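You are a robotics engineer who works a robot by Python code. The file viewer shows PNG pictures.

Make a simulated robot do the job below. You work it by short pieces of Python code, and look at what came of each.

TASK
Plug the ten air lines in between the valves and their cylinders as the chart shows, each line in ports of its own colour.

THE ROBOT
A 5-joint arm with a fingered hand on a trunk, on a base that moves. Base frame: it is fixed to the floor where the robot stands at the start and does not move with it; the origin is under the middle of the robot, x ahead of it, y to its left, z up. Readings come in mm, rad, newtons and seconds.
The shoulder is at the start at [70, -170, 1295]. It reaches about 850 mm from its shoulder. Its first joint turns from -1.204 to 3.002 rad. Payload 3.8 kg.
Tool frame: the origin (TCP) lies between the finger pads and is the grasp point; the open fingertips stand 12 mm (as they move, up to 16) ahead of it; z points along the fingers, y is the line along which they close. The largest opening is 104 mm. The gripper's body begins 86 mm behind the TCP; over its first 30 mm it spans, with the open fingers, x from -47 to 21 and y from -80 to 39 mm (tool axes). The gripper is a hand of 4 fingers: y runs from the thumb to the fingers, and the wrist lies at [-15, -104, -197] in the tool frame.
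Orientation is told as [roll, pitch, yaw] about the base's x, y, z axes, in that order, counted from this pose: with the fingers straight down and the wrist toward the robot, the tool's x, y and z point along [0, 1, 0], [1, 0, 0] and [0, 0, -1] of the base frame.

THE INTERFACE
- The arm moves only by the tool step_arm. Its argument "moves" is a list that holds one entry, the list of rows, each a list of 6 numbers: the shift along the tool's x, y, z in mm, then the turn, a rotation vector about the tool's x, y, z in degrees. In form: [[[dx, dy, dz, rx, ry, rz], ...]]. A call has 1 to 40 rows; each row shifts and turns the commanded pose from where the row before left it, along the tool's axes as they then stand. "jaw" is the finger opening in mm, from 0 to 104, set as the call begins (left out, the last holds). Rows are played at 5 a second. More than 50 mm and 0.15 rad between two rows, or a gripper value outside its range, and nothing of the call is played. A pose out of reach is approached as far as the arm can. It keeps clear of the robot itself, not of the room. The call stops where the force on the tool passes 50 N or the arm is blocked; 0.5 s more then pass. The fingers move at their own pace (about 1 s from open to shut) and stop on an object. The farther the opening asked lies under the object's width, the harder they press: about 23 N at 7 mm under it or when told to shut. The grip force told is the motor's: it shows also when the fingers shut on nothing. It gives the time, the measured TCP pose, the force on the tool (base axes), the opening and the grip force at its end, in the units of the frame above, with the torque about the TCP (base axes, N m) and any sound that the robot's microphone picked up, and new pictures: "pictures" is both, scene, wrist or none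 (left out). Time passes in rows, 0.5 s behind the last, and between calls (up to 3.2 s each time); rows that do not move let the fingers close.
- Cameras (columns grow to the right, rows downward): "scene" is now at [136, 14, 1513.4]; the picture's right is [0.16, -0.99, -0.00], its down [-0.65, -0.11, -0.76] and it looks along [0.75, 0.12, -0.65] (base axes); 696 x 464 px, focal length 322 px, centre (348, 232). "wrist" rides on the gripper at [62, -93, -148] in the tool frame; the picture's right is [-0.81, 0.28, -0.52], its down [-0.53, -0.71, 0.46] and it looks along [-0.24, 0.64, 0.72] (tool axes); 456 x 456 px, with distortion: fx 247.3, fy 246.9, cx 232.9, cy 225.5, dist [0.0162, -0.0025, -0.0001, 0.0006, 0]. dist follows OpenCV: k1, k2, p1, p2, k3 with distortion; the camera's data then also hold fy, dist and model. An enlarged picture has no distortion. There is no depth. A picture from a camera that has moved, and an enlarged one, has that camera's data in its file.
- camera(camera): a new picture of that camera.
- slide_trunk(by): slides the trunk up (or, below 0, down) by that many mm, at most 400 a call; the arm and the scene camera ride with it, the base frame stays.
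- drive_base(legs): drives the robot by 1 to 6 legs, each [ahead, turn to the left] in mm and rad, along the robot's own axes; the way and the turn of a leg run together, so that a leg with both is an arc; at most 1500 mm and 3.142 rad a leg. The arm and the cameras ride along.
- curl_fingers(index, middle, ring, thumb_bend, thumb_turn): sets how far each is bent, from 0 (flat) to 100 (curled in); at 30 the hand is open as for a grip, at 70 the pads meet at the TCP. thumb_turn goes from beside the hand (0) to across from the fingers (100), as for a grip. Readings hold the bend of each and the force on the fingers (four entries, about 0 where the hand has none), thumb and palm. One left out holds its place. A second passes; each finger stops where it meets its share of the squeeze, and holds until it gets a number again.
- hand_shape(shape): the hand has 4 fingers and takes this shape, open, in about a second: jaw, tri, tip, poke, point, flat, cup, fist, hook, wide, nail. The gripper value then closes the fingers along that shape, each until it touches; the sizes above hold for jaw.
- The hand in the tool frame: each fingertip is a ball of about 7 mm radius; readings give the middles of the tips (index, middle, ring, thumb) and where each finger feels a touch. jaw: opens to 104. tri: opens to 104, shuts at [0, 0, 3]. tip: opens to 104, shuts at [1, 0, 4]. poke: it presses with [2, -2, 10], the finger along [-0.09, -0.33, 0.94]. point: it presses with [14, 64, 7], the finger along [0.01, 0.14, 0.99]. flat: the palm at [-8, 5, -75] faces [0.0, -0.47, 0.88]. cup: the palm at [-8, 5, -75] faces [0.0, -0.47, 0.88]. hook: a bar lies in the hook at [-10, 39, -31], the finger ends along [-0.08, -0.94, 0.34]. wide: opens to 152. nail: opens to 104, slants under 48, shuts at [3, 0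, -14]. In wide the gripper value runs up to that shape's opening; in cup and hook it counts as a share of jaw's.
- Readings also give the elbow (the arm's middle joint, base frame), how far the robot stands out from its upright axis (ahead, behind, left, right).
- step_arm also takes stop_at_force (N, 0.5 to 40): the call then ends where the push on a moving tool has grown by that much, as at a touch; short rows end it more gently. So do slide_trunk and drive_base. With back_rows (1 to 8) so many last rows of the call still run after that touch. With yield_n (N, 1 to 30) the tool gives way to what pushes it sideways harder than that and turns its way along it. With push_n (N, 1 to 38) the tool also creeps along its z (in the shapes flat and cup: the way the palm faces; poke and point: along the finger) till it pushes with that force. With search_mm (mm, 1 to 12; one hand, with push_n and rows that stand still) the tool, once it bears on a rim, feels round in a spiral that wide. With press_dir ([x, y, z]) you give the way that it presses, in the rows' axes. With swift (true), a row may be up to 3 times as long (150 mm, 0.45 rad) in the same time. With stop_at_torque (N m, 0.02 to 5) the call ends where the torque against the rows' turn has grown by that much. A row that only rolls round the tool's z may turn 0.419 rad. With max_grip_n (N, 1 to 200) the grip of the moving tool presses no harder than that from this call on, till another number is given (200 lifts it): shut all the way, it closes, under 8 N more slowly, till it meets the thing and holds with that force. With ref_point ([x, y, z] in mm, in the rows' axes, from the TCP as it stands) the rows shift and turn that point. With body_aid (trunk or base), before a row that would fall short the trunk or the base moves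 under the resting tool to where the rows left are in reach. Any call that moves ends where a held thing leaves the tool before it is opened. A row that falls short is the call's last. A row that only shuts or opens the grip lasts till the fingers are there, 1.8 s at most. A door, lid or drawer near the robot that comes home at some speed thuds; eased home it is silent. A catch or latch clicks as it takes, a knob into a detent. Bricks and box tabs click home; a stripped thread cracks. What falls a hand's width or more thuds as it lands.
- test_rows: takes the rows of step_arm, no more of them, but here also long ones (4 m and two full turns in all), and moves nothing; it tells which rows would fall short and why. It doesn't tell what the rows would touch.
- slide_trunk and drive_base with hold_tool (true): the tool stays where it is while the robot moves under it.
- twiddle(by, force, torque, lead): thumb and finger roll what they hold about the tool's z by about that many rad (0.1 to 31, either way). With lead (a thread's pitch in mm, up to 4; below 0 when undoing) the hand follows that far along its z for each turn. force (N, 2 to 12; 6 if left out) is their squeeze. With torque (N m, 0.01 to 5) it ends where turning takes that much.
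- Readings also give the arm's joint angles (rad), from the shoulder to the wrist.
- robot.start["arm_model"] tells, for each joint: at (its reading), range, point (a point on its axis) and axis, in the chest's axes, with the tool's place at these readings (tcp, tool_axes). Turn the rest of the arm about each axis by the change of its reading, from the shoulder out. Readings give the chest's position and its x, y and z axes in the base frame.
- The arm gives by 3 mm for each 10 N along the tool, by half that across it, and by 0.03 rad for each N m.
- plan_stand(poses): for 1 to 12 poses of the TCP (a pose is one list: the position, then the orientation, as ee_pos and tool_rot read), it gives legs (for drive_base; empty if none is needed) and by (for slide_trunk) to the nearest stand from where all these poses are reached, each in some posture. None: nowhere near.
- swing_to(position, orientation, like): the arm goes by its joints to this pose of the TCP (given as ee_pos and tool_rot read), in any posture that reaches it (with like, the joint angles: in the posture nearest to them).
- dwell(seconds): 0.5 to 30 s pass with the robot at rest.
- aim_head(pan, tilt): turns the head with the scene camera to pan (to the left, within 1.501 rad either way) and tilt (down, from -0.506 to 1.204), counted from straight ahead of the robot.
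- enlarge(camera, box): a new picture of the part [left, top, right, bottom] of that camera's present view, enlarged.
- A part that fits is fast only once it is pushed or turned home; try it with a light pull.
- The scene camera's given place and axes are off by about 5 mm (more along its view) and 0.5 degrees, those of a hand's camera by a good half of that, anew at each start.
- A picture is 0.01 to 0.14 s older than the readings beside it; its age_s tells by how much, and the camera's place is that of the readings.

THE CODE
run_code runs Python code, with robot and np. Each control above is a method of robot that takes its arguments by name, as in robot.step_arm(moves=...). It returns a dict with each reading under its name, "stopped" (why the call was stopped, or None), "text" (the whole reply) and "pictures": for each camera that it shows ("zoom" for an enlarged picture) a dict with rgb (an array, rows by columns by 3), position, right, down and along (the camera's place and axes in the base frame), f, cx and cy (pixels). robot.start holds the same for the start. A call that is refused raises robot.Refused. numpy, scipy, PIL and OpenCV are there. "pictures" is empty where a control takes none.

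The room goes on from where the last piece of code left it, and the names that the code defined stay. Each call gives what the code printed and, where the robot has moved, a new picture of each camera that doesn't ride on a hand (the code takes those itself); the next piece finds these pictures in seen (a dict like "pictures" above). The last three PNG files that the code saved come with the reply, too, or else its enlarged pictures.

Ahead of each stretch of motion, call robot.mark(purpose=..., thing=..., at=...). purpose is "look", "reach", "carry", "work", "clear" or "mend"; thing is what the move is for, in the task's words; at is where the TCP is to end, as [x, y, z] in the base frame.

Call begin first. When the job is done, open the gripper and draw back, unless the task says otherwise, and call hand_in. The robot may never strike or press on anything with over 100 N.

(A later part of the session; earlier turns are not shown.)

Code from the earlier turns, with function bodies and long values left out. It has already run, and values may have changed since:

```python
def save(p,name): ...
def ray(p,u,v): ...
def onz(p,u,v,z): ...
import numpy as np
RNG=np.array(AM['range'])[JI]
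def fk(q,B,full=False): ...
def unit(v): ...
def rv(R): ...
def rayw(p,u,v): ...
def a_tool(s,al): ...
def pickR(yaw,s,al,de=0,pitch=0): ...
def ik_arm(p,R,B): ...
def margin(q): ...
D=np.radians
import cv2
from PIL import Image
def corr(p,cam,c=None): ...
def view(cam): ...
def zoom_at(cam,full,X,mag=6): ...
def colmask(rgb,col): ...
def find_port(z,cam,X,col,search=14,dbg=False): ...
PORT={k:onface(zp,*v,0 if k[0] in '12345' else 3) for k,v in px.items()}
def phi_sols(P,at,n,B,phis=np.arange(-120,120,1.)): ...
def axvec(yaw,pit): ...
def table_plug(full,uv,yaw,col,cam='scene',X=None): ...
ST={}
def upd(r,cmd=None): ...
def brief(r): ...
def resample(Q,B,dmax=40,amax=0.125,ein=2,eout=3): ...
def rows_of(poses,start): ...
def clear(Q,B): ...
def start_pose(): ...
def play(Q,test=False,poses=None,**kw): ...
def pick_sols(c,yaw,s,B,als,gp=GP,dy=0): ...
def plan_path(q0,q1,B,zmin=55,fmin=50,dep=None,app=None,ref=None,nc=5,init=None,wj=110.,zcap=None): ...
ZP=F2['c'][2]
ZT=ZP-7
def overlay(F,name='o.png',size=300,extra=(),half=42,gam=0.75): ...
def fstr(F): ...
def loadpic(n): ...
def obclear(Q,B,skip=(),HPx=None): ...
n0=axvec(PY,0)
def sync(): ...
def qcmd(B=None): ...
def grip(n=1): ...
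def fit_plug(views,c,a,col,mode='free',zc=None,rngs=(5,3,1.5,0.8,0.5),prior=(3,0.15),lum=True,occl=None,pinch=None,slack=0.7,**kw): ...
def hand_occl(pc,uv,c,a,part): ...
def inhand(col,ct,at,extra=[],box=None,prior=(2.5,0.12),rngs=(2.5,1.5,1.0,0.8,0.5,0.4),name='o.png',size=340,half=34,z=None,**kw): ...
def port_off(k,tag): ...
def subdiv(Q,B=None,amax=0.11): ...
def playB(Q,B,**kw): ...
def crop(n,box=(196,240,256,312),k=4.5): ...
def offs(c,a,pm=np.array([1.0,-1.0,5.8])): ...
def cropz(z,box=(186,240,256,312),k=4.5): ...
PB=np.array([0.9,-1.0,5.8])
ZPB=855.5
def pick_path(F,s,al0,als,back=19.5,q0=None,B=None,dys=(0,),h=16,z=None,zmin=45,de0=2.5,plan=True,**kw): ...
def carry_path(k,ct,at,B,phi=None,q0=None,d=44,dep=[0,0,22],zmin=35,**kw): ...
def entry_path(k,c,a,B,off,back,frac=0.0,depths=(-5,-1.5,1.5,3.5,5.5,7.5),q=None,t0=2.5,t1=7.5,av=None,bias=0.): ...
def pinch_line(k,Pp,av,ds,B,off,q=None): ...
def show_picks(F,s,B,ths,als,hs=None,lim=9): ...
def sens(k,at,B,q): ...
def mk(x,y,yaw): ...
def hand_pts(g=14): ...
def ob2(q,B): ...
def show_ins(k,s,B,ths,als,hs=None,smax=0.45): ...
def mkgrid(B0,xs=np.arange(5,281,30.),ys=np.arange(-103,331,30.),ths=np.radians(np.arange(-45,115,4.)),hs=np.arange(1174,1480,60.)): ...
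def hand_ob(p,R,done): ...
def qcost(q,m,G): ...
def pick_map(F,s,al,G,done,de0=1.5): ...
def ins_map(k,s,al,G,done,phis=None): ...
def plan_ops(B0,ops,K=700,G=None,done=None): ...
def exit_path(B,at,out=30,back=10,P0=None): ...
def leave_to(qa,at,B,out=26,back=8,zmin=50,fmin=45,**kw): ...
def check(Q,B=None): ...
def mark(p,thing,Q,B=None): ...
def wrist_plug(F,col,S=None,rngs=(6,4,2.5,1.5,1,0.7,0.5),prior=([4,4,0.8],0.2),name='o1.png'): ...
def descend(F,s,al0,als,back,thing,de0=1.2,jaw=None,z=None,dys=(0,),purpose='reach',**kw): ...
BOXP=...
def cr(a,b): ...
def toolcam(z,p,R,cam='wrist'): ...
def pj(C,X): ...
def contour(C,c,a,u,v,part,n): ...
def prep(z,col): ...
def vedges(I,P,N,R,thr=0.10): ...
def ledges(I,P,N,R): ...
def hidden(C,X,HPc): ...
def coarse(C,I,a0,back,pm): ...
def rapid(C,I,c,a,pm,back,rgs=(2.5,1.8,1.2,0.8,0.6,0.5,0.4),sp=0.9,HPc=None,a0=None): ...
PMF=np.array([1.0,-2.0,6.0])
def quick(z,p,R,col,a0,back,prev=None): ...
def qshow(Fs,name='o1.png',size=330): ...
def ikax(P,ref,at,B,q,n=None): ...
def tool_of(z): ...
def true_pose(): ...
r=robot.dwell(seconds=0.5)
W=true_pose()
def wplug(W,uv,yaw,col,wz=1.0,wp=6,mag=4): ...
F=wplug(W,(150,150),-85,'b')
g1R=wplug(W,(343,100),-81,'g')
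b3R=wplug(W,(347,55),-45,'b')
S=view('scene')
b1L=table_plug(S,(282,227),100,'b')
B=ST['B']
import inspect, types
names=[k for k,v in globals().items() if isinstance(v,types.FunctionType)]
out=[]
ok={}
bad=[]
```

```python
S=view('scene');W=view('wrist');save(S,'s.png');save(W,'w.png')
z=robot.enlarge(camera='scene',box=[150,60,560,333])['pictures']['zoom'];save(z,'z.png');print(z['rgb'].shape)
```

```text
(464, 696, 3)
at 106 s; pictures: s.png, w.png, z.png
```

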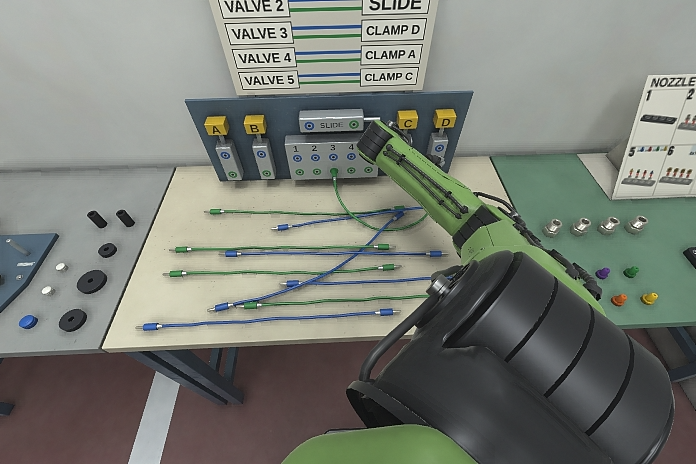

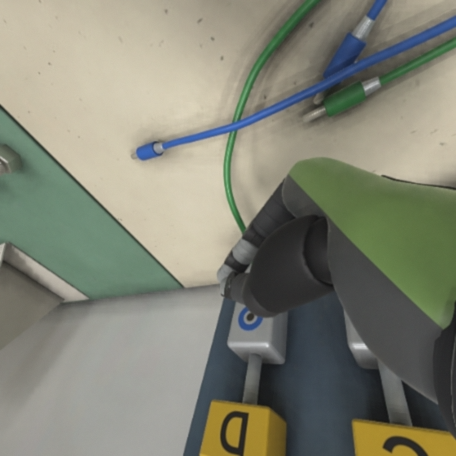

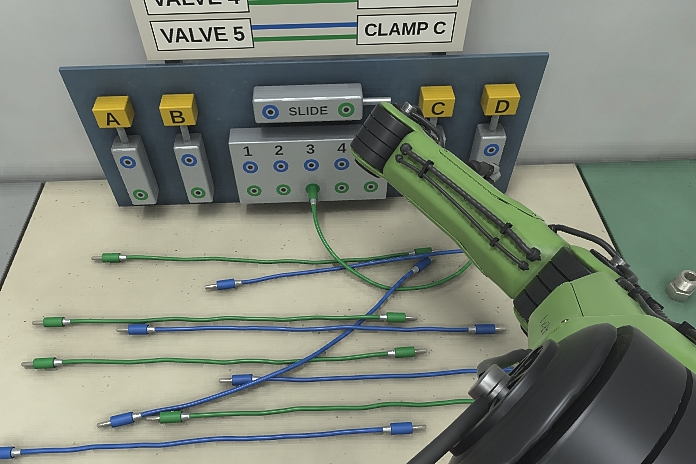

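```python
import os,glob
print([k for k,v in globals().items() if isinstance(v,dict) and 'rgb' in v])
print(sorted(glob.glob('*.pkl')+glob.glob('*.npz'))[:60])
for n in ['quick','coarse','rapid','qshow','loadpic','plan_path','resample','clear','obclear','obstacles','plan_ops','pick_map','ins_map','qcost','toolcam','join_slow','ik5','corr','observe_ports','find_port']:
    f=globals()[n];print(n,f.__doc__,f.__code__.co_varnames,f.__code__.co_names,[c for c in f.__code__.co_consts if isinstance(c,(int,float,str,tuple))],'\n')
print({k:v.round(1).tolist() for k,v in PORT.items()},n0,RNG)
```

```text
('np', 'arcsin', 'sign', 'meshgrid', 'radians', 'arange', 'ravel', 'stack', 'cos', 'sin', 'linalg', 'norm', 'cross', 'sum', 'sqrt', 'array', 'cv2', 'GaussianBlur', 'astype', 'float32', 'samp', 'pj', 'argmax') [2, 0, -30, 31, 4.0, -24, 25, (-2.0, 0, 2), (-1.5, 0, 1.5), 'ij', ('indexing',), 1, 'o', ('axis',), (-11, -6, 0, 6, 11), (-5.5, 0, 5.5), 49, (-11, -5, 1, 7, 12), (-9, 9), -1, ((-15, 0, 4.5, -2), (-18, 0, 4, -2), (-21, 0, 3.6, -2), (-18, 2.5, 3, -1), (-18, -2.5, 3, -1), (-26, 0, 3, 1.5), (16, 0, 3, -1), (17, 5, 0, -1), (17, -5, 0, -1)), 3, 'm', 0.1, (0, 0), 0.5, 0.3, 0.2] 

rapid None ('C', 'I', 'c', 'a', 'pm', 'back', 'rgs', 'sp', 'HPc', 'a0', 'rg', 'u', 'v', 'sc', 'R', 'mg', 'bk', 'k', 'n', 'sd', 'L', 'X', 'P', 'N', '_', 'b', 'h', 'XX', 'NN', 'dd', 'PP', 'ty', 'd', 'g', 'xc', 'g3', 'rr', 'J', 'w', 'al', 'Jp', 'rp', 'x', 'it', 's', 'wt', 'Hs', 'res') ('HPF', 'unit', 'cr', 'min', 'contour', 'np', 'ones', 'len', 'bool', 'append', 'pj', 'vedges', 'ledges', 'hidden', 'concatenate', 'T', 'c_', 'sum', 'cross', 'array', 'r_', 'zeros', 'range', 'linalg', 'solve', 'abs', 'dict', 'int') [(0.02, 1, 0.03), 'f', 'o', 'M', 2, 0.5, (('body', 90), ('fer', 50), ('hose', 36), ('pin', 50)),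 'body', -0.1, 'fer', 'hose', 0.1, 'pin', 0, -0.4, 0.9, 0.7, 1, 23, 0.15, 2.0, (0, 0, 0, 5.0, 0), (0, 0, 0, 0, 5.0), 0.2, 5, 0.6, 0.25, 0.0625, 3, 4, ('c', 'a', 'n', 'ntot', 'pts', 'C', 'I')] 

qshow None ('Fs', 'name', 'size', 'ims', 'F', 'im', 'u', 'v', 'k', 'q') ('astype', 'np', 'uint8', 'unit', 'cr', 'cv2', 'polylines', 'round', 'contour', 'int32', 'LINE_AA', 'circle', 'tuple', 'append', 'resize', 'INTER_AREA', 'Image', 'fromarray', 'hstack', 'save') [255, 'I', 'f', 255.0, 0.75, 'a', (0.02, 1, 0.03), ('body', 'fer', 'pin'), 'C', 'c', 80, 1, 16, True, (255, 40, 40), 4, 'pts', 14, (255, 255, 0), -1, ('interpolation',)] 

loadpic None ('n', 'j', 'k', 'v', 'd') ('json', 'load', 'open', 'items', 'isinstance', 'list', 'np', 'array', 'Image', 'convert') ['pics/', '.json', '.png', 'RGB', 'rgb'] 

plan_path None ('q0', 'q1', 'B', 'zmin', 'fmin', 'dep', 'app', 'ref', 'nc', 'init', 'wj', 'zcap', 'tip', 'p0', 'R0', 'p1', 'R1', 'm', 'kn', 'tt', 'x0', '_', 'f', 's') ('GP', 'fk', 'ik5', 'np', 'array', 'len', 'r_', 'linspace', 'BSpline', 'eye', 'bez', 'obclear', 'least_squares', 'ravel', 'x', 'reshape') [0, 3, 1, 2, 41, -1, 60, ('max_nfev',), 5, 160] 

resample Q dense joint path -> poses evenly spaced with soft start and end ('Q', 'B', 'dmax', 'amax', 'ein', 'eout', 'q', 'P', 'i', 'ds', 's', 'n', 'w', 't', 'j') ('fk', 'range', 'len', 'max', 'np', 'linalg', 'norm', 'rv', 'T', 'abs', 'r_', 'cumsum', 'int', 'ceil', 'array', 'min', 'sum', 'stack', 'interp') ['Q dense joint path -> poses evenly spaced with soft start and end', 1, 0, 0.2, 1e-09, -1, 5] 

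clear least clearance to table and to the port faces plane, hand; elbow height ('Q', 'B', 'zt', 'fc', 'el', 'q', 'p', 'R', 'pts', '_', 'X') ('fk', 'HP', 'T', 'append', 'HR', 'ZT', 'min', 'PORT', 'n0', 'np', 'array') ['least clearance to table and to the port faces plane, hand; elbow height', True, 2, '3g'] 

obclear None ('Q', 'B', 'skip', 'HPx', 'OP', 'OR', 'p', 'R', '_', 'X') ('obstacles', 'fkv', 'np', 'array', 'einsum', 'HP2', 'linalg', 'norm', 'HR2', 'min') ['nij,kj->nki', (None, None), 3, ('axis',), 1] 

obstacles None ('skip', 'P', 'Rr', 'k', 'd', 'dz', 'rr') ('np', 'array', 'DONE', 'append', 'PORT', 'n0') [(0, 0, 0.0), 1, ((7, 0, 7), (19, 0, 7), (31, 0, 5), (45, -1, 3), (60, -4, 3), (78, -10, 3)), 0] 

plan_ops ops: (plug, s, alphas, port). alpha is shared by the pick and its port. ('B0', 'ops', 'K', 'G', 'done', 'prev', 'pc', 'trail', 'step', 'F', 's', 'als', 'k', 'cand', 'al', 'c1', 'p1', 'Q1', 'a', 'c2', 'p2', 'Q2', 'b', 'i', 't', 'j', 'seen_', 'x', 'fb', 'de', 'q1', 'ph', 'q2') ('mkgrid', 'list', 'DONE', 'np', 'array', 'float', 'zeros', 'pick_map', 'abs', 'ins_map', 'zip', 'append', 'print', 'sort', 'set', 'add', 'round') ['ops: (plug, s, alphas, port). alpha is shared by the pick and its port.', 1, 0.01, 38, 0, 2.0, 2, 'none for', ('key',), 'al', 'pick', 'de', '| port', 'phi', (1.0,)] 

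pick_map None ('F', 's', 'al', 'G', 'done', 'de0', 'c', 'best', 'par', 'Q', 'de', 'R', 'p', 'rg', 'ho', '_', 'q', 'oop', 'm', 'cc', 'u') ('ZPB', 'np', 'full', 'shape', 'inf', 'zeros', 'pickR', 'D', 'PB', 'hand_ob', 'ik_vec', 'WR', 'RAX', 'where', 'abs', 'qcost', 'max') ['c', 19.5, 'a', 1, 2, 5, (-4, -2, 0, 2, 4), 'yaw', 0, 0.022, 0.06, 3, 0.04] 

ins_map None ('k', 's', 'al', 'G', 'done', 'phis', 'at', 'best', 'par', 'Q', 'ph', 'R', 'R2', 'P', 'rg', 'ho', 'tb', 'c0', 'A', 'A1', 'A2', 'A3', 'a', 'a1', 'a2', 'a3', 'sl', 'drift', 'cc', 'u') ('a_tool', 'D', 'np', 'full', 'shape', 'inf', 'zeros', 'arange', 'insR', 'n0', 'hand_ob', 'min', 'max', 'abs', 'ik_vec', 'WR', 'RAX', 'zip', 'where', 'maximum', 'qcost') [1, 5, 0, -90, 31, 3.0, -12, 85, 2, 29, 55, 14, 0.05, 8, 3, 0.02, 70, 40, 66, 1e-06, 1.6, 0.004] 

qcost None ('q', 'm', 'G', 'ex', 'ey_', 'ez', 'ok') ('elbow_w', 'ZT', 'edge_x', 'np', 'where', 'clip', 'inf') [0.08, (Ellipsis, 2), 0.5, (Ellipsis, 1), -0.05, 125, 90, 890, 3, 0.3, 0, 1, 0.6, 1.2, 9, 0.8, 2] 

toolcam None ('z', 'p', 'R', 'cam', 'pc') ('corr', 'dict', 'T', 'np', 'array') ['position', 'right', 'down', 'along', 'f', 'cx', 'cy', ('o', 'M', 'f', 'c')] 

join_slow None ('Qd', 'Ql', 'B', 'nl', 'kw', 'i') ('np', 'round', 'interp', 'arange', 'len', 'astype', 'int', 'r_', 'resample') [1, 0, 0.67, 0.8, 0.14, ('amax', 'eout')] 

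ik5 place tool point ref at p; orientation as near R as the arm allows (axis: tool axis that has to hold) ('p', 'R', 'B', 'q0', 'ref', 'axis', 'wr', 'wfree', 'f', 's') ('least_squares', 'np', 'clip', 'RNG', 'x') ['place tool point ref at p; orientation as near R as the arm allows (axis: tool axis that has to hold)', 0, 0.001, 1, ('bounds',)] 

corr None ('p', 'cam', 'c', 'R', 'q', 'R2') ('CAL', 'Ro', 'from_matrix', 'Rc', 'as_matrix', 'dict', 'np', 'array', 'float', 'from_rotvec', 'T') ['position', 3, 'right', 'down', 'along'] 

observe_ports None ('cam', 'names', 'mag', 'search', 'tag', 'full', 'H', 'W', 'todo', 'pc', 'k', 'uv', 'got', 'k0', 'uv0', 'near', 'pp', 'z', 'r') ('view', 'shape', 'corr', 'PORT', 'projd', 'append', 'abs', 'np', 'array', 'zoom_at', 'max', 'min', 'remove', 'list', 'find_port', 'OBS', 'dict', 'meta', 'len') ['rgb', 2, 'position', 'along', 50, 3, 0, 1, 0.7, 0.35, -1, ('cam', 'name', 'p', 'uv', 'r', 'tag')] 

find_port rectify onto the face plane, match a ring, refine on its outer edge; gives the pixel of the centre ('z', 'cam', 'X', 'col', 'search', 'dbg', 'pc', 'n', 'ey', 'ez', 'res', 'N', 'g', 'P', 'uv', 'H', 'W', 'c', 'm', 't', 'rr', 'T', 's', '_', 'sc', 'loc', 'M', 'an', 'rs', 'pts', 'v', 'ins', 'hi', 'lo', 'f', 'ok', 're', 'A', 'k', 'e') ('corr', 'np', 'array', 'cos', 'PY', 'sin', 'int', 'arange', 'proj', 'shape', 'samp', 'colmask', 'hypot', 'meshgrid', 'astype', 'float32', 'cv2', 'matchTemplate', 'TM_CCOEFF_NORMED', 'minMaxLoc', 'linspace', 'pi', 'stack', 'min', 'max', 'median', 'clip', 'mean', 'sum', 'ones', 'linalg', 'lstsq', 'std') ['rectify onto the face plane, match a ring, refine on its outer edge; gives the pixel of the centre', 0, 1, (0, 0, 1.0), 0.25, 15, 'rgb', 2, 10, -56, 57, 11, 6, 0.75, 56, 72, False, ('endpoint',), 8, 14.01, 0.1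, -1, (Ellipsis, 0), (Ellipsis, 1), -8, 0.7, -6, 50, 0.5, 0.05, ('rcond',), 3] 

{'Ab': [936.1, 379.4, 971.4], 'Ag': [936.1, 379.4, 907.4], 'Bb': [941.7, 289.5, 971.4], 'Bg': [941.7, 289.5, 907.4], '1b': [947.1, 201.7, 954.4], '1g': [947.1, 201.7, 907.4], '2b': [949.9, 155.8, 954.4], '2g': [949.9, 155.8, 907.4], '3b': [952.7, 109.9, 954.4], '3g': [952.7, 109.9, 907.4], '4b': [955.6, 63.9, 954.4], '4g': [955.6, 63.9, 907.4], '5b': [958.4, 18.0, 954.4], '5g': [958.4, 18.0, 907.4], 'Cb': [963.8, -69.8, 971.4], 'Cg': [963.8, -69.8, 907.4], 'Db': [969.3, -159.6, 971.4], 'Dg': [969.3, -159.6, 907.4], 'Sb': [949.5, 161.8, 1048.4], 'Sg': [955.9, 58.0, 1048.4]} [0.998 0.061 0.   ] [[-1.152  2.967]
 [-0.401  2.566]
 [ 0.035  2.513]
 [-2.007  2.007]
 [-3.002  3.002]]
at 106 s; pictures: none, as the robot has not moved
```

```python
import time
ey=np.cross([0,0,1],n0);Z3=np.zeros(3)
def eout(a):
    e=np.cross([0,1,0],a);return unit(e if e[2]>0 else -e)
def ikp(k,ref,av,d,B,q,off=Z3): return ikax(PORT[k]+off-d*n0,ref,av,B,q)
def sub2(Q,q0,B,amax=0.13,dmax=44):
    out=[];qp=q0
    for q in Q:
        (p0,R0),(p1,R1)=fk(qp,B),fk(q,B);n=int(np.ceil(max(np.linalg.norm(p1-p0)/dmax,np.linalg.norm(rv(R0.T@R1))/amax,1e-6)))
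        out+=[qp+(q-qp)*t for t in np.linspace(0,1,n+1)[1:]];qp=q
    return np.array(out)
def look(k,col,a0,back,box,prev=None):
    z=robot.enlarge(camera='wrist',box=box)['pictures']['zoom'];p,R=tool_of(z)
    G_=quick(z,p,R,col,a0,back,prev);G_.update(z=z,p=p,R=R,cw=p+R@G_['c'],aw=R@G_['a'])
    t=G_['cw']+31*G_['aw']-PORT[k];G_['dep']=t@n0;G_['lat']=np.array([t@ey,t[2]]);G_['tilt']=np.degrees(np.arccos(min(1,G_['aw']@n0)))
    print(f"  look n {G_['n']}/{G_['ntot']} tip depth {G_['dep']:.1f} off {G_['lat'].round(1)} dir {np.degrees(G_['aw']@ey):.1f} {np.degrees(G_['aw'][2]):.1f} |",offs(G_['c'],G_['a']));return G_
t=time.time();G_=look('Db','b',a_tool(-1,D(40)),3,BOXP);print(time.time()-t,G_.keys())
t=time.time();G_=look('Db','b',a_tool(-1,D(40)),3,BOXP,prev=G_);print(time.time()-t)
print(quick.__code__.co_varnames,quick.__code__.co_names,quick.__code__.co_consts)
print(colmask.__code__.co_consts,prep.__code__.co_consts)
B=ST['B'].copy()
for th in (48,42,38,34):
    Bq=B.copy();Bq[2]=D(th);c=F['c']-3*F['a']
    print(th,[(al,float(de),q.round(2).tolist()) for al,de,q in pick_sols(c,F['yaw'],-1,Bq,np.arange(10,40,2),gp=PB) if abs(de+1)<2])
show_ins('Db',-1,B,(42,38,34),(40,46))
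```

```text
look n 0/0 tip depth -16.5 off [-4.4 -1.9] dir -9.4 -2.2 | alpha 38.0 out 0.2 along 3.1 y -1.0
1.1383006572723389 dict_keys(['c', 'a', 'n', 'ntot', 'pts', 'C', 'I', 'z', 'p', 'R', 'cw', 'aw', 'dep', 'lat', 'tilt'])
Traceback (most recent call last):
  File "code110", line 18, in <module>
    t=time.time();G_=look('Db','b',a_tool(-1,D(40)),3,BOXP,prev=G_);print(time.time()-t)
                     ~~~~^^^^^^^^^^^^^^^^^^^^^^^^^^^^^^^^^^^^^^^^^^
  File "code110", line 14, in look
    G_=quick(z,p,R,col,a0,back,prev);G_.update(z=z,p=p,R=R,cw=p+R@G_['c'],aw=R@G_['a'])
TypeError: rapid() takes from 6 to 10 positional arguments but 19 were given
at 106 s; pictures: 398_zoom.png, 399_zoom.png
```

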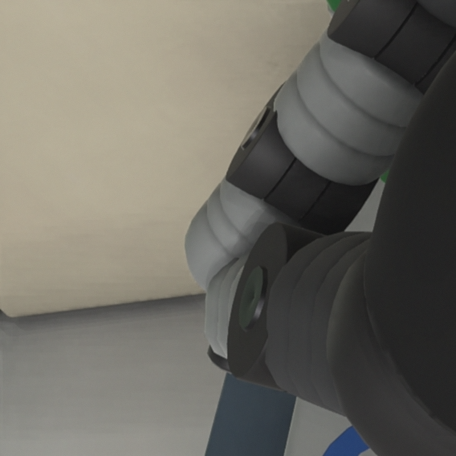

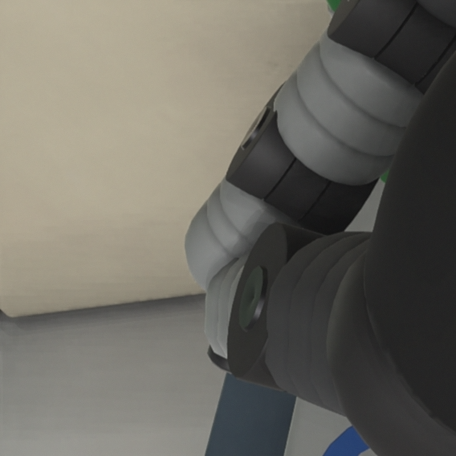

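```python
fs=sorted(glob.glob('pics/*.json'),key=lambda s:int(os.path.basename(s).split('_')[0]));print(len(fs),fs[-3:])
import json
L=[]
for f in fs:
    j=json.load(open(f))
    if 'zoom' in f and j.get('position',[0,0,2000])[2]<1300 and j['f']>850:
        s=j['f']/247.3;x0=232.9-j['cx']/s;y0=225.5-j['cy']/s
        if 130<x0<215 and 200<y0<260: L.append((os.path.basename(f)[:-5],round(x0),round(y0),round(456/s)))
print(L)
ims=[cv2.putText(cv2.resize(loadpic(l[0])['rgb'],(190,190),interpolation=cv2.INTER_AREA),l[0][:3],(3,15),0,0.5,(255,0,0),1) for l in L][-35:]
while len(ims)%7: ims.append(ims[0]*0)
Image.fromarray(np.vstack([np.hstack(ims[i:i+7]) for i in range(0,len(ims),7)])).save('m.png')
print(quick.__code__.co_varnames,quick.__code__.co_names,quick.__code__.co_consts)
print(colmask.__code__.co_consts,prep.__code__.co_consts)
B=ST['B'].copy()
for th in (48,42,38,34):
    Bq=B.copy();Bq[2]=D(th);c=F['c']-3*F['a']
    print(th,[(al,float(de),q.round(2).tolist()) for al,de,q in pick_sols(c,F['yaw'],-1,Bq,np.arange(10,40,2),gp=PB) if abs(de+1)<2])
show_ins('Db',-1,B,(42,38,34),(40,46))
```

```text
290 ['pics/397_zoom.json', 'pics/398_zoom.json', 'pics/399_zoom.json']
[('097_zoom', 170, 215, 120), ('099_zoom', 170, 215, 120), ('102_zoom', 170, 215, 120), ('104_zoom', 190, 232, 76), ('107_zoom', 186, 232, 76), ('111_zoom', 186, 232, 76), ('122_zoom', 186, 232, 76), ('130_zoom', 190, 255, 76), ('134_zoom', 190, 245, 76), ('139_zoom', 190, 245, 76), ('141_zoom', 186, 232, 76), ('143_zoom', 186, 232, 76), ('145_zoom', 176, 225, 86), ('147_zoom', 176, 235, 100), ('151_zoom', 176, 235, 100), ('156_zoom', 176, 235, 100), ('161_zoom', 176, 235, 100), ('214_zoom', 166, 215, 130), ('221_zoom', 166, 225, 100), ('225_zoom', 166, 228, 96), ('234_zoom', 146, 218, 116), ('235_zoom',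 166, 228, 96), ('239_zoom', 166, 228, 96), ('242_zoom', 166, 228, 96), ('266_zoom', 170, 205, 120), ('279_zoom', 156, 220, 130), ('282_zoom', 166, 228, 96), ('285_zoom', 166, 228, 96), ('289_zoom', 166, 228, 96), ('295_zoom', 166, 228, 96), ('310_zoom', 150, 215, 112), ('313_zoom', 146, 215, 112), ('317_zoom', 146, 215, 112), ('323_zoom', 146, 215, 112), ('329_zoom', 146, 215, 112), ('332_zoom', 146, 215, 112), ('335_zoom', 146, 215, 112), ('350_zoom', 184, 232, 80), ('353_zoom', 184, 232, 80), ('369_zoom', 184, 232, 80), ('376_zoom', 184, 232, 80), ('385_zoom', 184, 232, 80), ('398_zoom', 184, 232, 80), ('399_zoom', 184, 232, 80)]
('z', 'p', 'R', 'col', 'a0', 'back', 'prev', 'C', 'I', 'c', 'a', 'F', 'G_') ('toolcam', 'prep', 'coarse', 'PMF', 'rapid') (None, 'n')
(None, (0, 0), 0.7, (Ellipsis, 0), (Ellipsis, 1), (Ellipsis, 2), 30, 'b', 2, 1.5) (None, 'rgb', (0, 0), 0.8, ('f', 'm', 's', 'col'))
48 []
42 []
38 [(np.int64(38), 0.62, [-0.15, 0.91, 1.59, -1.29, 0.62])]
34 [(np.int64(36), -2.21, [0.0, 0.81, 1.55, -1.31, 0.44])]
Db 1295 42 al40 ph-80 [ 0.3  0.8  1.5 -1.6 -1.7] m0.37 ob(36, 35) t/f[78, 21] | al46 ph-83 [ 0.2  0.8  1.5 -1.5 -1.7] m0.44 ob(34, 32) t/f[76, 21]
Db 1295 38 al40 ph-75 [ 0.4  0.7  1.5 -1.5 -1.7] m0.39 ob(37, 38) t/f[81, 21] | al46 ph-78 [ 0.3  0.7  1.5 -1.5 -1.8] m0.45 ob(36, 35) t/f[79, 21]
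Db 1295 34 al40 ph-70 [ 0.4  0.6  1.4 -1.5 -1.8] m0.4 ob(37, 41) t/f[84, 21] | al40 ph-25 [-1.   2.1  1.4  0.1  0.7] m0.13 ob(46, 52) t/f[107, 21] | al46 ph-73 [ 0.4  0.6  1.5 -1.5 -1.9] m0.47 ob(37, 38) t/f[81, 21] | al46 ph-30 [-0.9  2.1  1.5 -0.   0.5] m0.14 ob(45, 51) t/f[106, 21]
at 106 s; pictures: m.png
```

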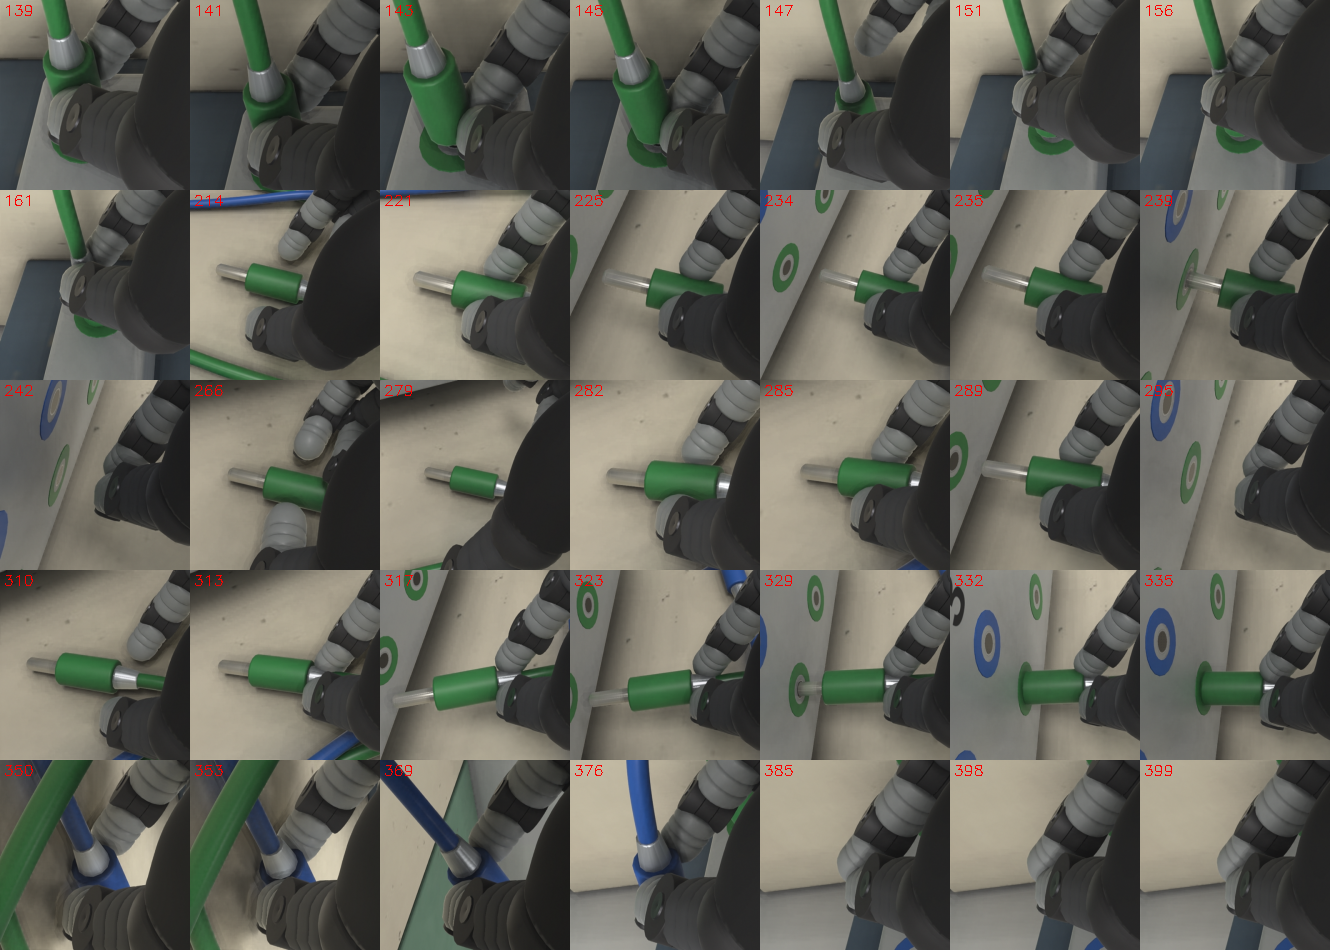

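```python
Fs=[]
for n,col,k,back in (('111','g','Dg',3),('122','g','Dg',3),('139','g','Dg',3),('141','g','Dg',3),('143','g','Dg',3),('145','g','Dg',3),('369','b','Db',3),('376','b','Db',3)):
    z=loadpic(n+'_zoom');p,R=tool_of(z);G_=quick(z,p,R,col,a_tool(-1,D(40)),back,None);Fs.append(G_)
    cw=p+R@G_['c'];aw=R@G_['a'];t=cw+31*aw-PORT[k]
    print(n,G_['n'],G_['ntot'],'tip depth %.1f'%(t@n0),'off %.1f %.1f'%(t@ey,t[2]),'dir %.1f %.1f'%(np.degrees(aw@ey),np.degrees(aw[2])),offs(G_['c'],G_['a']),'ay %.1f'%np.degrees(G_['a'][1]))
qshow(Fs[:4],'o1.png');qshow(Fs[4:],'o2.png');print(PMF)
```

```text
111 61 71 tip depth -80.2 off -57.2 24.9 dir -25.2 19.3 alpha 45.7 out 0.8 along 1.3 y -2.4 ay -1.2
122 68 72 tip depth -16.5 off -0.7 -1.6 dir -2.0 2.5 alpha 47.2 out 1.1 along 2.2 y -2.1 ay -3.9
139 71 73 tip depth 10.5 off -0.2 -0.2 dir -1.2 0.9 alpha 46.9 out 2.5 along -1.0 y -1.7 ay -5.9
141 65 69 tip depth 10.4 off -0.1 0.1 dir -1.1 1.3 alpha 46.7 out 2.4 along -1.0 y -1.8 ay -6.2
143 8 9 tip depth 22.0 off 7.9 -15.5 dir 2.3 -26.4 alpha 44.5 out 0.1 along 2.7 y 0.2 ay 22.2
145 7 8 tip depth 22.2 off 8.0 -15.5 dir 2.4 -26.4 alpha 44.4 out 0.1 along 2.8 y 0.2 ay 22.3
369 56 61 tip depth -128.5 off -41.4 -19.4 dir -52.7 22.3 alpha 28.3 out -0.9 along 7.0 y -2.0 ay -1.8
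376 47 53 tip depth -16.7 off -11.0 0.5 dir -17.8 0.8 alpha 46.2 out 1.2 along 4.7 y -2.1 ay -3.7
[ 1. -2.  6.]
at 106 s; pictures: o1.png, o2.png
```

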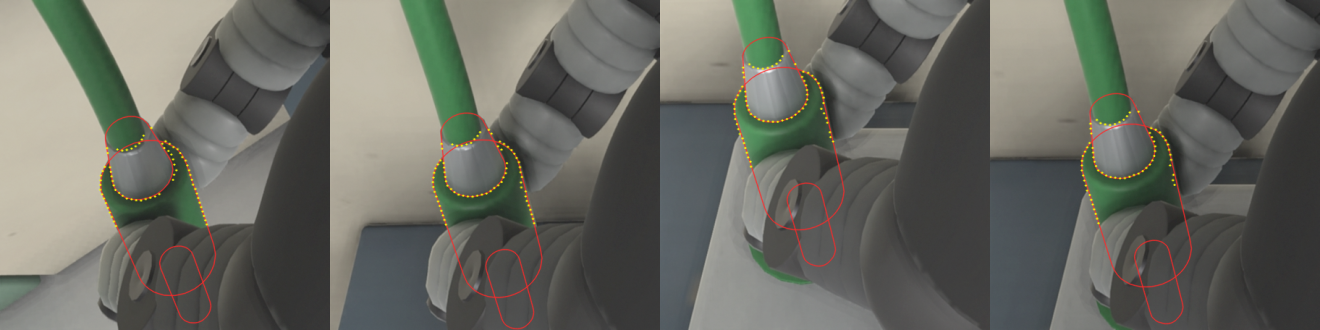

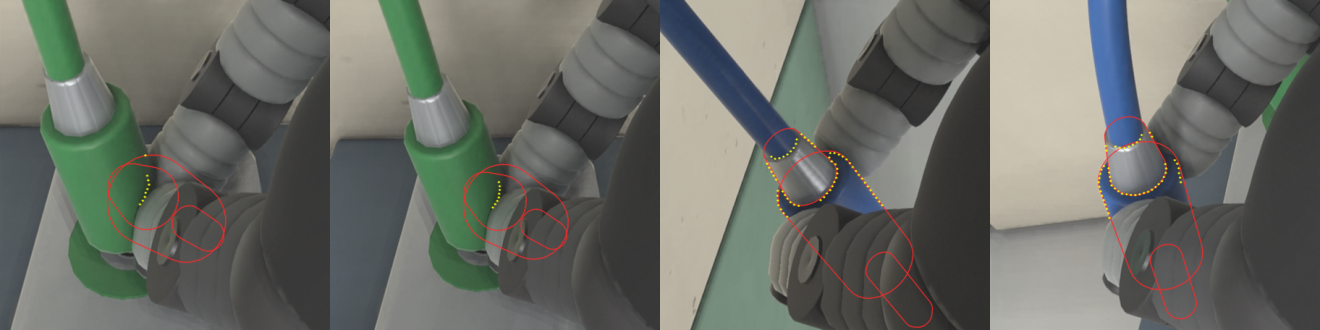

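```python
def pickq(F,s,back,B,de=1.5,z=None,al=35,dy=0,q=None):
    c=F['c']-back*F['a']
    if z is not None: c[2]=z
    yaw=np.arctan2(F['a'][1],F['a'][0])+D(dy);R=pickR(yaw,s,D(al),D(de*s));o=[]
    seeds=[q] if q is not None else [x for x,_ in ik_arm(c-R@PB,R,B)]
    for x in seeds:
        x=np.clip(x,RNG[:,0]+.03,RNG[:,1]-.03);x=ikax(c,PB,np.array([0,1.,0]),B,x,R[:,1]);p,Rg=fk(x,B)
        if np.linalg.norm(p+Rg@PB-c)<0.3 and Rg[:,1]@R[:,1]>0.99995 and Rg[2,2]<0 and margin(x)>0.03:
            a=Rg.T@F['a'];A=np.degrees(np.arctan2(a[2],a[0]*s))
            if 5<A<65 and not any(np.abs(x-y[1]).max()<0.01 for y in o): o.append((round(A,1),x))
    return sorted(o,key=lambda t:abs(t[0]-al))
print(F['c'],F['a'])
for th in (48,42,38,34,30,26):
    Bq=B.copy();Bq[2]=D(th)
    print(th,[(A,q.round(2).tolist(),round(clear([q],Bq)[0][0],1)) for A,q in pickq(F,-1,1.5,Bq,z=859.3)])
show_ins('Db',-1,B,(34,30,26),(46,))
```

```text
[ 848.131 -240.7    859.879] [ 0.031 -0.971 -0.237]
48 [(np.float64(64.1), [-0.38, 1.04, 1.55, -1.39, 0.79], np.float64(1.3))]
42 [(np.float64(57.3), [-0.22, 0.96, 1.57, -1.35, 0.65], np.float64(1.3))]
38 [(np.float64(53.1), [-0.11, 0.89, 1.56, -1.32, 0.55], np.float64(1.3))]
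34 [(np.float64(49.3), [-0.01, 0.82, 1.55, -1.3, 0.46], np.float64(1.3))]
30 [(np.float64(45.8), [0.09, 0.74, 1.54, -1.28, 0.36], np.float64(1.4))]
26 [(np.float64(42.5), [0.17, 0.65, 1.51, -1.26, 0.27], np.float64(1.4))]
Db 1295 34 al46 ph-73 [ 0.4  0.6  1.5 -1.5 -1.9] m0.47 ob(37, 38) t/f[81, 21] | al46 ph-30 [-0.9  2.1  1.5 -0.   0.5] m0.14 ob(45, 51) t/f[106, 21]
Db 1295 30 al46 ph-69 [ 0.4  0.6  1.5 -1.5 -1.9] m0.48 ob(37, 40) t/f[83, 21] | al46 ph-36 [-1.1  2.3  1.5 -0.1  0.7] m0.06 ob(43, 50) t/f[104, 21]
Db 1295 26 al46 ph-65 [ 0.5  0.5  1.4 -1.4 -2. ] m0.49 ob(38, 42) t/f[86, 21]
at 106 s; pictures: none, as the robot has not moved
```

```python
g1R=mk(865.4,-64.2,-81.6)
for th in (40,35,29):
    Bq=B.copy();Bq[2]=D(th)
    print(th,[(A,q.round(2).tolist(),ob2(q,Bq)) for A,q in pickq(g1R,-1,1.5,Bq,z=ZPB)])
show_ins('4g',-1,B,(40,35,29),(25,35,46))
Sc=corr(S,'scene')
for uv in ((612,200),(640,203),(578,155),(552,228)): print(uv,onz(Sc,*uv,ZT).round())
```

```text
40 [(np.float64(24.2), [0.15, 0.64, 1.58, -1.36, 0.43], (92, 81))]
35 [(np.float64(20.0), [0.24, 0.54, 1.54, -1.33, 0.34], (89, 78))]
29 [(np.float64(15.3), [0.33, 0.42, 1.49, -1.3, 0.24], (85, 75))]
4g 1295 40 al25 ph-47 [ 0.7  0.3  1.  -1.5 -1.4] m0.37 ob(-3, -6) t/f[38, 9] | al35 ph-48 [ 0.6  0.4  1.2 -1.5 -1.5] m0.45 ob(-2, -10) t/f[37, 17] | al46 ph-49 [ 0.5  0.4  1.4 -1.4 -1.6] m0.58 ob(3, -6) t/f[32, 21]
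4g 1295 35 al25 ph-43 [ 0.8  0.3  1.  -1.5 -1.5] m0.41 ob(-1, -7) t/f[39, 9] | al35 ph-44 [ 0.7  0.3  1.2 -1.4 -1.5] m0.49 ob(0, -8) t/f[38, 17] | al46 ph-45 [ 0.5  0.3  1.3 -1.3 -1.6] m0.62 ob(3, -5) t/f[35, 21]
4g 1295 29 al25 ph-39 [ 0.9  0.2  0.9 -1.4 -1.5] m0.46 ob(2, -6) t/f[40, 9] | al35 ph-39 [ 0.7  0.2  1.1 -1.4 -1.6] m0.54 ob(3, -7) t/f[39, 17] | al46 ph-41 [ 0.6  0.2  1.3 -1.3 -1.7] m0.56 ob(5, -7) t/f[39, 21]
(612, 200) [ 909. -640.  850.]
(640, 203) [ 899. -709.  850.]
(578, 155) [1096. -626.  850.]
(552, 228) [ 810. -444.  850.]
at 106 s; pictures: none, as the robot has not moved
```

```python
def hover(F,s,back,thing,al,z=ZPB,h=16,de=1.5,jaw=26,dy=0,q0=None,pre=None,go=True,zmin=45,**kw):
    B=ST['B'];A,qg=pickq(F,s,back,B,de,z,al,dy)[0];p,Rg=fk(qg,B);c=p+Rg@PB
    qh=ikax(c+[0,0,h],PB,np.array([0,1.,0]),B,qg,Rg[:,1]);print('alpha',A,'q',qg.round(2))
    q0=qcmd() if q0 is None else q0
    Q=resample(plan_path(q0,qh,B,app=[0,0,8],zmin=zmin,ref=PB,**kw),B,amax=0.14,ein=2,eout=2)
    if pre is not None: Q=np.r_[pre,Q]
    Q=sub2(Q,qcmd(),B,amax=0.148,dmax=49)
    if check(Q) and go: mark('reach',thing,Q);play(Q,jaw=jaw)
    return Q
robot.mark(purpose='reach',thing='blue air line, right plug',at=[848,-240,865])
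r=robot.drive_base(legs=[[0,-D(19)]]);upd(r);print(brief(r),ST['B']);sync()
Q=hover(F,-1,1.5,'blue air line, right plug',45,z=859.3,go=False)
```

```text
t 107.4 stop stopped in leg 1: the held thing left the tool; the commanded pose is now the measured one p [917.2, -156.4, 970.7] F [0.3, -0.5, -0.7] T [0.01, -0.02, 0.0] w 0.0 g 22.9 tips [2.  2.7 4.3] [-3.3 -4.6  3.1] q [ 0.215  0.857  1.4   -1.733 -1.525] h 1295.3 stopped in leg 1: the held thing left the tool; the commanded pose is now the measured one [ 183.7     17.2      0.837 1295.3  ]
   sync: meas-cmd [-0.4 -0.5  1.1] [ 0.  1. -5.]
alpha 64.0 q [-0.38  1.04  1.55 -1.39  0.78]
rows 16 
 table [73, 69, 65, 62, 61, 60, 60, 61, 62, 62, 61, 59, 51, 39, 28, 17] 
 face [37, 42, 47, 50, 50, 50, 50, 50, 51, 52, 55, 59, 65, 72, 75, 76] 
 plugs [35, 32, 29, 25, 22, 19, 17, 15, 14, 14, 15, 15, 14, 13, 11, 7] 
 elbow 233.0 every row is in reach
at 107 s; pictures: scene
```

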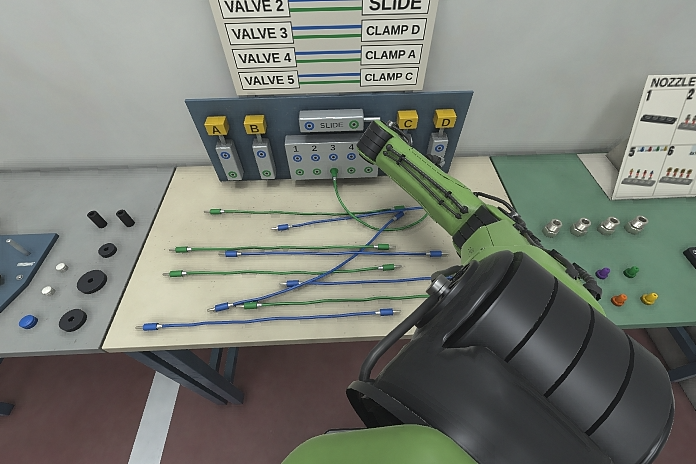

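```python
r=robot.drive_base(legs=[[0,-D(19)]]);upd(r);print(brief(r),ST['B']);sync()
Q=hover(F,-1,1.5,'blue air line, right plug',45,z=859.3,go=False)
```

```text
t 109.0 stop None p [822.6, -384.0, 970.5] F [-0.1, 0.2, -0.2] T [0.05, 0.0, 0.02] w 0.0 g 22.6 tips [2.  2.7 4.3] [-3.3 -4.6  3.1] q [ 0.215  0.859  1.4   -1.733 -1.525] h 1295.3  [ 183.8     17.5      0.509 1295.3  ]
   sync: meas-cmd [-0.2 -1.1  0.9] [-0.  0. -2.]
alpha 45.2 q [ 0.1   0.72  1.53 -1.28  0.34]
rows 16 
 table [74, 70, 66, 62, 60, 58, 57, 56, 56, 53, 48, 42, 37, 30, 25, 17] 
 face [122, 117, 109, 102, 95, 89, 85, 81, 78, 77, 76, 76, 77, 78, 77, 76] 
 plugs [133, 126, 116, 107, 100, 89, 80, 72, 65, 56, 49, 44, 40, 36, 33, 29] 
 elbow 198.0 every row is in reach
at 109 s; pictures: scene
```

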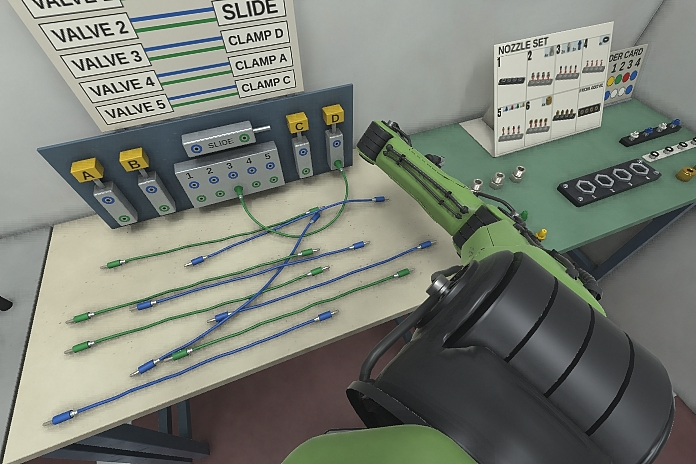

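```python
S=view('scene');Sc=corr(S,'scene')
PL={}
for n,uv,yaw in (('b1R',(379,199),-88),('b2R',(358,245),-85),('b4R',(424,245),-85),('g5R',(401,273),-85),('b5R',(326,315),-85),('g4R',(316,272),-85),('g3R',(306,253),-85),('g1L',(114,264),93),('b1L',(195,261),100)):
    try:
        print(n,end=' ');PL[n]=table_plug(S,uv,yaw,n[0]);print(fstr(PL[n]))
    except Exception as e: print(e)
mark('reach','blue air line, right plug',Q);r=play(Q,jaw=26)
F0=F;F=wrist_plug(F0,'b',prior=([3,3,3],0.3))
```

```text
b1R c [ 850.6 -240.7  857.3] yaw -101.3 pit -0.0 n [113] med [0.09]
b2R c [ 724.7 -137.7  857.3] yaw -87.6 pit 0.1 n [175] med [0.05]
b4R c [ 676.1 -291.3  857.3] yaw -85.5 pit 0.1 n [152] med [0.11]
g5R c [ 621.3 -209.   857.3] yaw -86.2 pit 0.1 n [162] med [0.06]
b5R c [576.9 -14.1 857.3] yaw -85.4 pit 0.0 n [155] med [0.03]
g4R c [685.9 -24.4 857.3] yaw -83.9 pit 0.0 n [171] med [0.06]
g3R c [742.8 -15.3 857.3] yaw -90.7 pit -0.0 n [147] med [0.06]
g1L c [849.4 417.7 857.3] yaw 92.8 pit 0.2 n [167] med [0.07]
b1L c [799.2 233.2 857.3] yaw 101.0 pit 0.1 n [164] med [0.08]
t 112.5 stop None p [849.8, -236.3, 883.3] F [0.2, -0.1, -0.9] T [0.01, -0.02, -0.02] w 24.3 g 0.0 tips [-0.6 19.9  3.8] [ -0.3 -21.    3. ] q [ 0.108  0.738  1.578 -1.332  0.333] h 1295.3 joints allow a turn about the tool's z of: [0.0, 0.0]
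   err [0.7 0.5 2.7] [-1. -0. -4.] model [-1.5 -0.4 -0.8]
c [ 847.2 -239.4  859.1] yaw -88.7 pit -13.8 n [92] med [0.07] [] moved [-0.9  1.3 -0.8]
at 112 s; pictures: scene, w.png, o1.png
```

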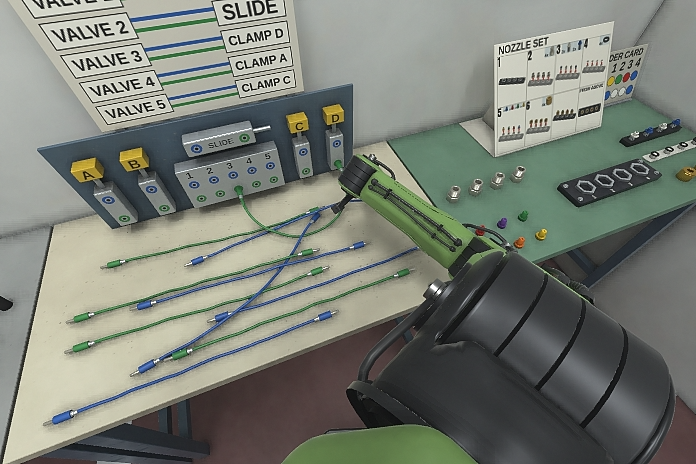

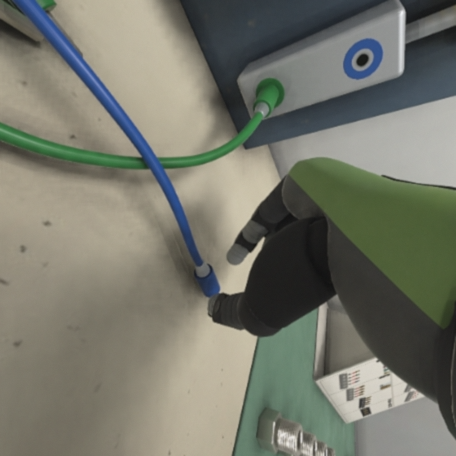

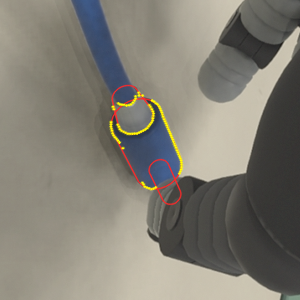

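```python
F=fit_plug(F['views']+F0['views'],F['c'],F['a'],'b',rngs=(2,1.2,0.8,0.5),prior=([3,3,3],0.3),occl=hand_occl);print(fstr(F))
def portcheck(ks,mag=3):
    W=view('wrist');out={}
    for k in ks:
        try:
            z=zoom_at('wrist',W,PORT[k],mag);r_=find_port(z,'wrist',PORT[k],k[-1],search=6)
            if r_ is None: print(k,'none');continue
            uv=r_[0] if np.ndim(r_[0]) else r_[:2];o,d=ray(corr(z,'wrist'),*uv);X=o+d*((PORT[k]-o)@n0)/(d@n0);v=X-PORT[k];out[k]=v
            print(k,'seen off (left,up) %.2f %.2f'%(v@ey,v[2]),'view angle %.0f'%np.degrees(np.arccos(d@n0)),r_[1:])
        except Exception as e: print(k,repr(e)[:100])
    return out
portcheck(['Db'])
def perr():
    W=true_pose();p,R=start_pose();e=(ST['p']+ST['R']@PB)-(p+R@PB);print('pinch true-cmd',e.round(1),'rot',(np.degrees(rv(ST['R']@R.T))).round(2));return e
e=perr()
```

```text
c [ 847.3 -239.3  859.1] yaw -88.2 pit -13.7 n [91, 131] med [0.11, 0.07]
Db seen off (left,up) -0.50 -0.10 view angle 17 (np.float64(11.373611111111103), 0.9254788756370544)
pinch true-cmd [-0.4  2.5 -0.1] rot [ 0.   -0.07 -0.17]
at 112 s; pictures: 435_zoom.png
```

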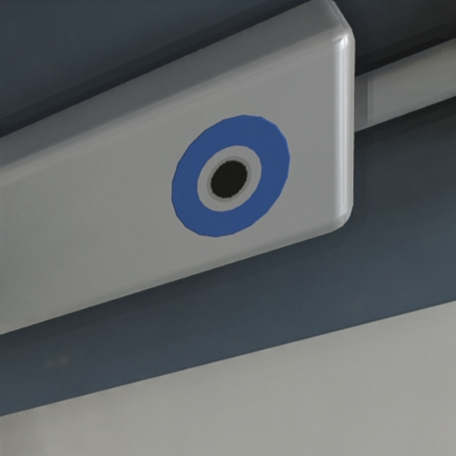

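```python
YT=np.array([0,1.,0])
def lower(F,s,back,thing,al,z=ZPB,de=1.5,dy=0,jaw=None,e=None):
    B=ST['B'];e=perr() if e is None else e;q0=qcmd()
    A,qg=pickq(F,s,back,B,de,z,al,dy,q=q0)[0];p,Rg=fk(qg,B);c=p+Rg@PB
    Q=[ikax(c-e+[0,0,h],PB,YT,B,qg,Rg[:,1]) for h in (10,4,1,0)];Q=sub2(Q,q0,B,amax=0.09,dmax=12)
    mark('reach',thing,Q);r=play(Q,**({'jaw':jaw} if jaw else {}));perr()
    print('alpha',A,'pinch',(ST['p']+ST['R']@PB).round(1),'aim',c.round(1),r['finger forces'],'|',offs(ST['R'].T@(F['c']-ST['p']),ST['R'].T@F['a']));return Q[-1],A
def carry(k,s,A,back,qg,phi=None,bias=3,d=42,amax=0.19,dmax=60,off=Z3,zmin=35,dep=[0,0,22],nstand=4,**kw):
    B=ST['B'];at=a_tool(s,D(A+bias));ct=PB+back*at
    sols=phi_sols(PORT[k]-(d+20)*n0,at,n0,B)
    ph,q=min(sols,key=lambda s_:abs(s_[0]-phi) if phi is not None else np.abs(s_[1]-qg).max())
    qi=ikp(k,ct,at,d,B,q,off);print('phi',ph,'q',qi.round(2),'of',[s_[0] for s_ in sols])
    Qd=plan_path(qg,qi,B,zmin=zmin,dep=dep,app=-14*n0,ref=PB,tip=ct+31*at,**kw)
    Q=resample(Qd,B,dmax=dmax,amax=amax,ein=2,eout=2);z,f,e=clear(Q,B)
    print('rows',len(Q),'\n table',z.round().astype(int).tolist(),'\n face',f.round().astype(int).tolist(),'\n plugs',obclear(Q,B).min(1).round().astype(int).tolist(),'\n pinch',[(fk(q,B)[0]+fk(q,B)[1]@PB).round().astype(int).tolist() for q in Q[::2]],play(Q,test=True).strip())
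    return np.r_[[qg]*nstand,Q],at
def say(r):
    print(f"  t {r['clock']} F {np.round(r['contact_force'],1)} w {r['gripper_width']} g {r['grasp_force']} stop {r['stopped']} heard {r.get('heard')}")
def run(Q,B,**kw):
    poses=[fk(q,B) for q in Q];r=robot.step_arm(moves=[rows_of(poses,start_pose())],**kw);upd(r,None if r['stopped'] else poses[-1]);say(r);return r
def enter(k,col,a0,back,qc,box,off=Z3,lim=15,tries=4,t1=5.5):
    B=ST['B'];prev=None;e=None;LOG.clear();ol=np.array([off@ey,off[2]])
    for i in range(tries):
        G=look(k,col,a0,back,box,prev);LOG.append(G)
        if G['n']<22: print('no fit');return None
        c,a=G['c'],G['a'];prev=(c,a);pc,Rk=fk(qc,B);bk=(c-PB)@a;Pp=c-bk*a;L=31+bk
        if G['dep']<-1.5 or e is None: e=G['p']+G['R']@Pp-pc-Rk@Pp
        lat=np.linalg.norm(G['lat']-ol);o=off-e
        if G['dep']>2.0 and lat<2.0: return dict(G=G,q=qc,Pp=Pp,bk=bk,o=o,av=Rk.T@n0)
        if i==tries-1: break
        nt=G['R'].T@n0;tilt=G['tilt'];av=unit(a+(nt-a)*min(0.4,4/max(tilt,1e-3)));Q=[];q=qc
        if G['dep']>-3: q=ikax(pc+Rk@Pp-(G['dep']+6)*n0,Pp,Rk.T@n0,B,q);Q.append(q)
        far=(tilt>11 or lat>8) and i<tries-2
        for t in ((-6.5,) if far else (-4.5,-1.5,2,t1)):
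            w=np.clip((t-2.5)/5,0,1);q=ikp(k,Pp+L*unit((1-w)*a+w*av),av,-t,B,q,o);Q.append(q)
        Q=sub2(Q,qc,B);r=run(Q,B,max_grip_n=lim);qc=Q[-1]
        if r['stopped']: return None
    print('not in');return dict(G=G,q=qc,Pp=Pp,bk=bk,o=o,av=None)
def deeper(k,E,t=12.5,**kw):
    B=ST['B'];q=E['q'];Q=[]
    for tt in (8.5,t-1.5,t): q=ikp(k,E['Pp'],E['av'],31+E['bk']-tt,B,q,E['o']);Q.append(q)
    Q=sub2(Q,E['q'],B);r=run(Q,B,**kw);E['q']=Q[-1];return r
LOG=[]
print(rows_of([start_pose()],start_pose()))
qg,A=lower(F,-1,1.5,'blue air line, right plug',45,z=859.0,e=e)
Qc,at=carry('Db',-1,A,1.5,qg,phi=-68,bias=3)
z=robot.enlarge(camera='wrist',box=BOXP)
```

```text
[[0.0, 0.0, 0.0, 0.0, 0.0, 0.0]]
t 113.4 stop None p [849.6, -238.0, 866.1] F [-0.9, -0.4, -0.2] T [-0.03, -0.01, 0.0] w 24.3 g 0.2 tips [-0.6 19.9  3.8] [ -0.3 -21.    3. ] q [ 0.098  0.726  1.541 -1.278  0.347] h 1295.3 joints allow a turn about the tool's z of: [0.0, 0.0]
   err [0.9 0.1 1.6] [-2. -4.  1.] model [-1.   0.6  0.7]
pinch true-cmd [ 0.1  2.8 -0.1] rot [-0.04 -0.32  0.15]
alpha 45.0 pinch [ 847.7 -237.5  859. ] aim [ 847.2 -237.9  859. ] [0.0, 0.0, 0.1, 0.1, 0.0, 0.0] | alpha 45.3 out -0.6 along 1.8 y -0.5
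phi -70.0 q [ 0.38  0.55  1.56 -1.46 -1.92] of [np.float64(-70.0), np.float64(-36.0)]
rows 14 
 table [17, 27, 34, 44, 53, 59, 64, 67, 69, 72, 75, 79, 81, 83] 
 face [76, 73, 66, 60, 56, 54, 53, 54, 54, 52, 51, 51, 46, 35] 
 plugs [27, 24, 18, 14, 14, 16, 18, 22, 25, 28, 33, 38, 40, 40] 
 pinch [[849, -239, 875], [859, -231, 894], [871, -218, 916], [882, -204, 930], [893, -190, 945], [906, -175, 959], [916, -164, 970]] every row is in reach
at 113 s; pictures: scene, 440_zoom.png
```

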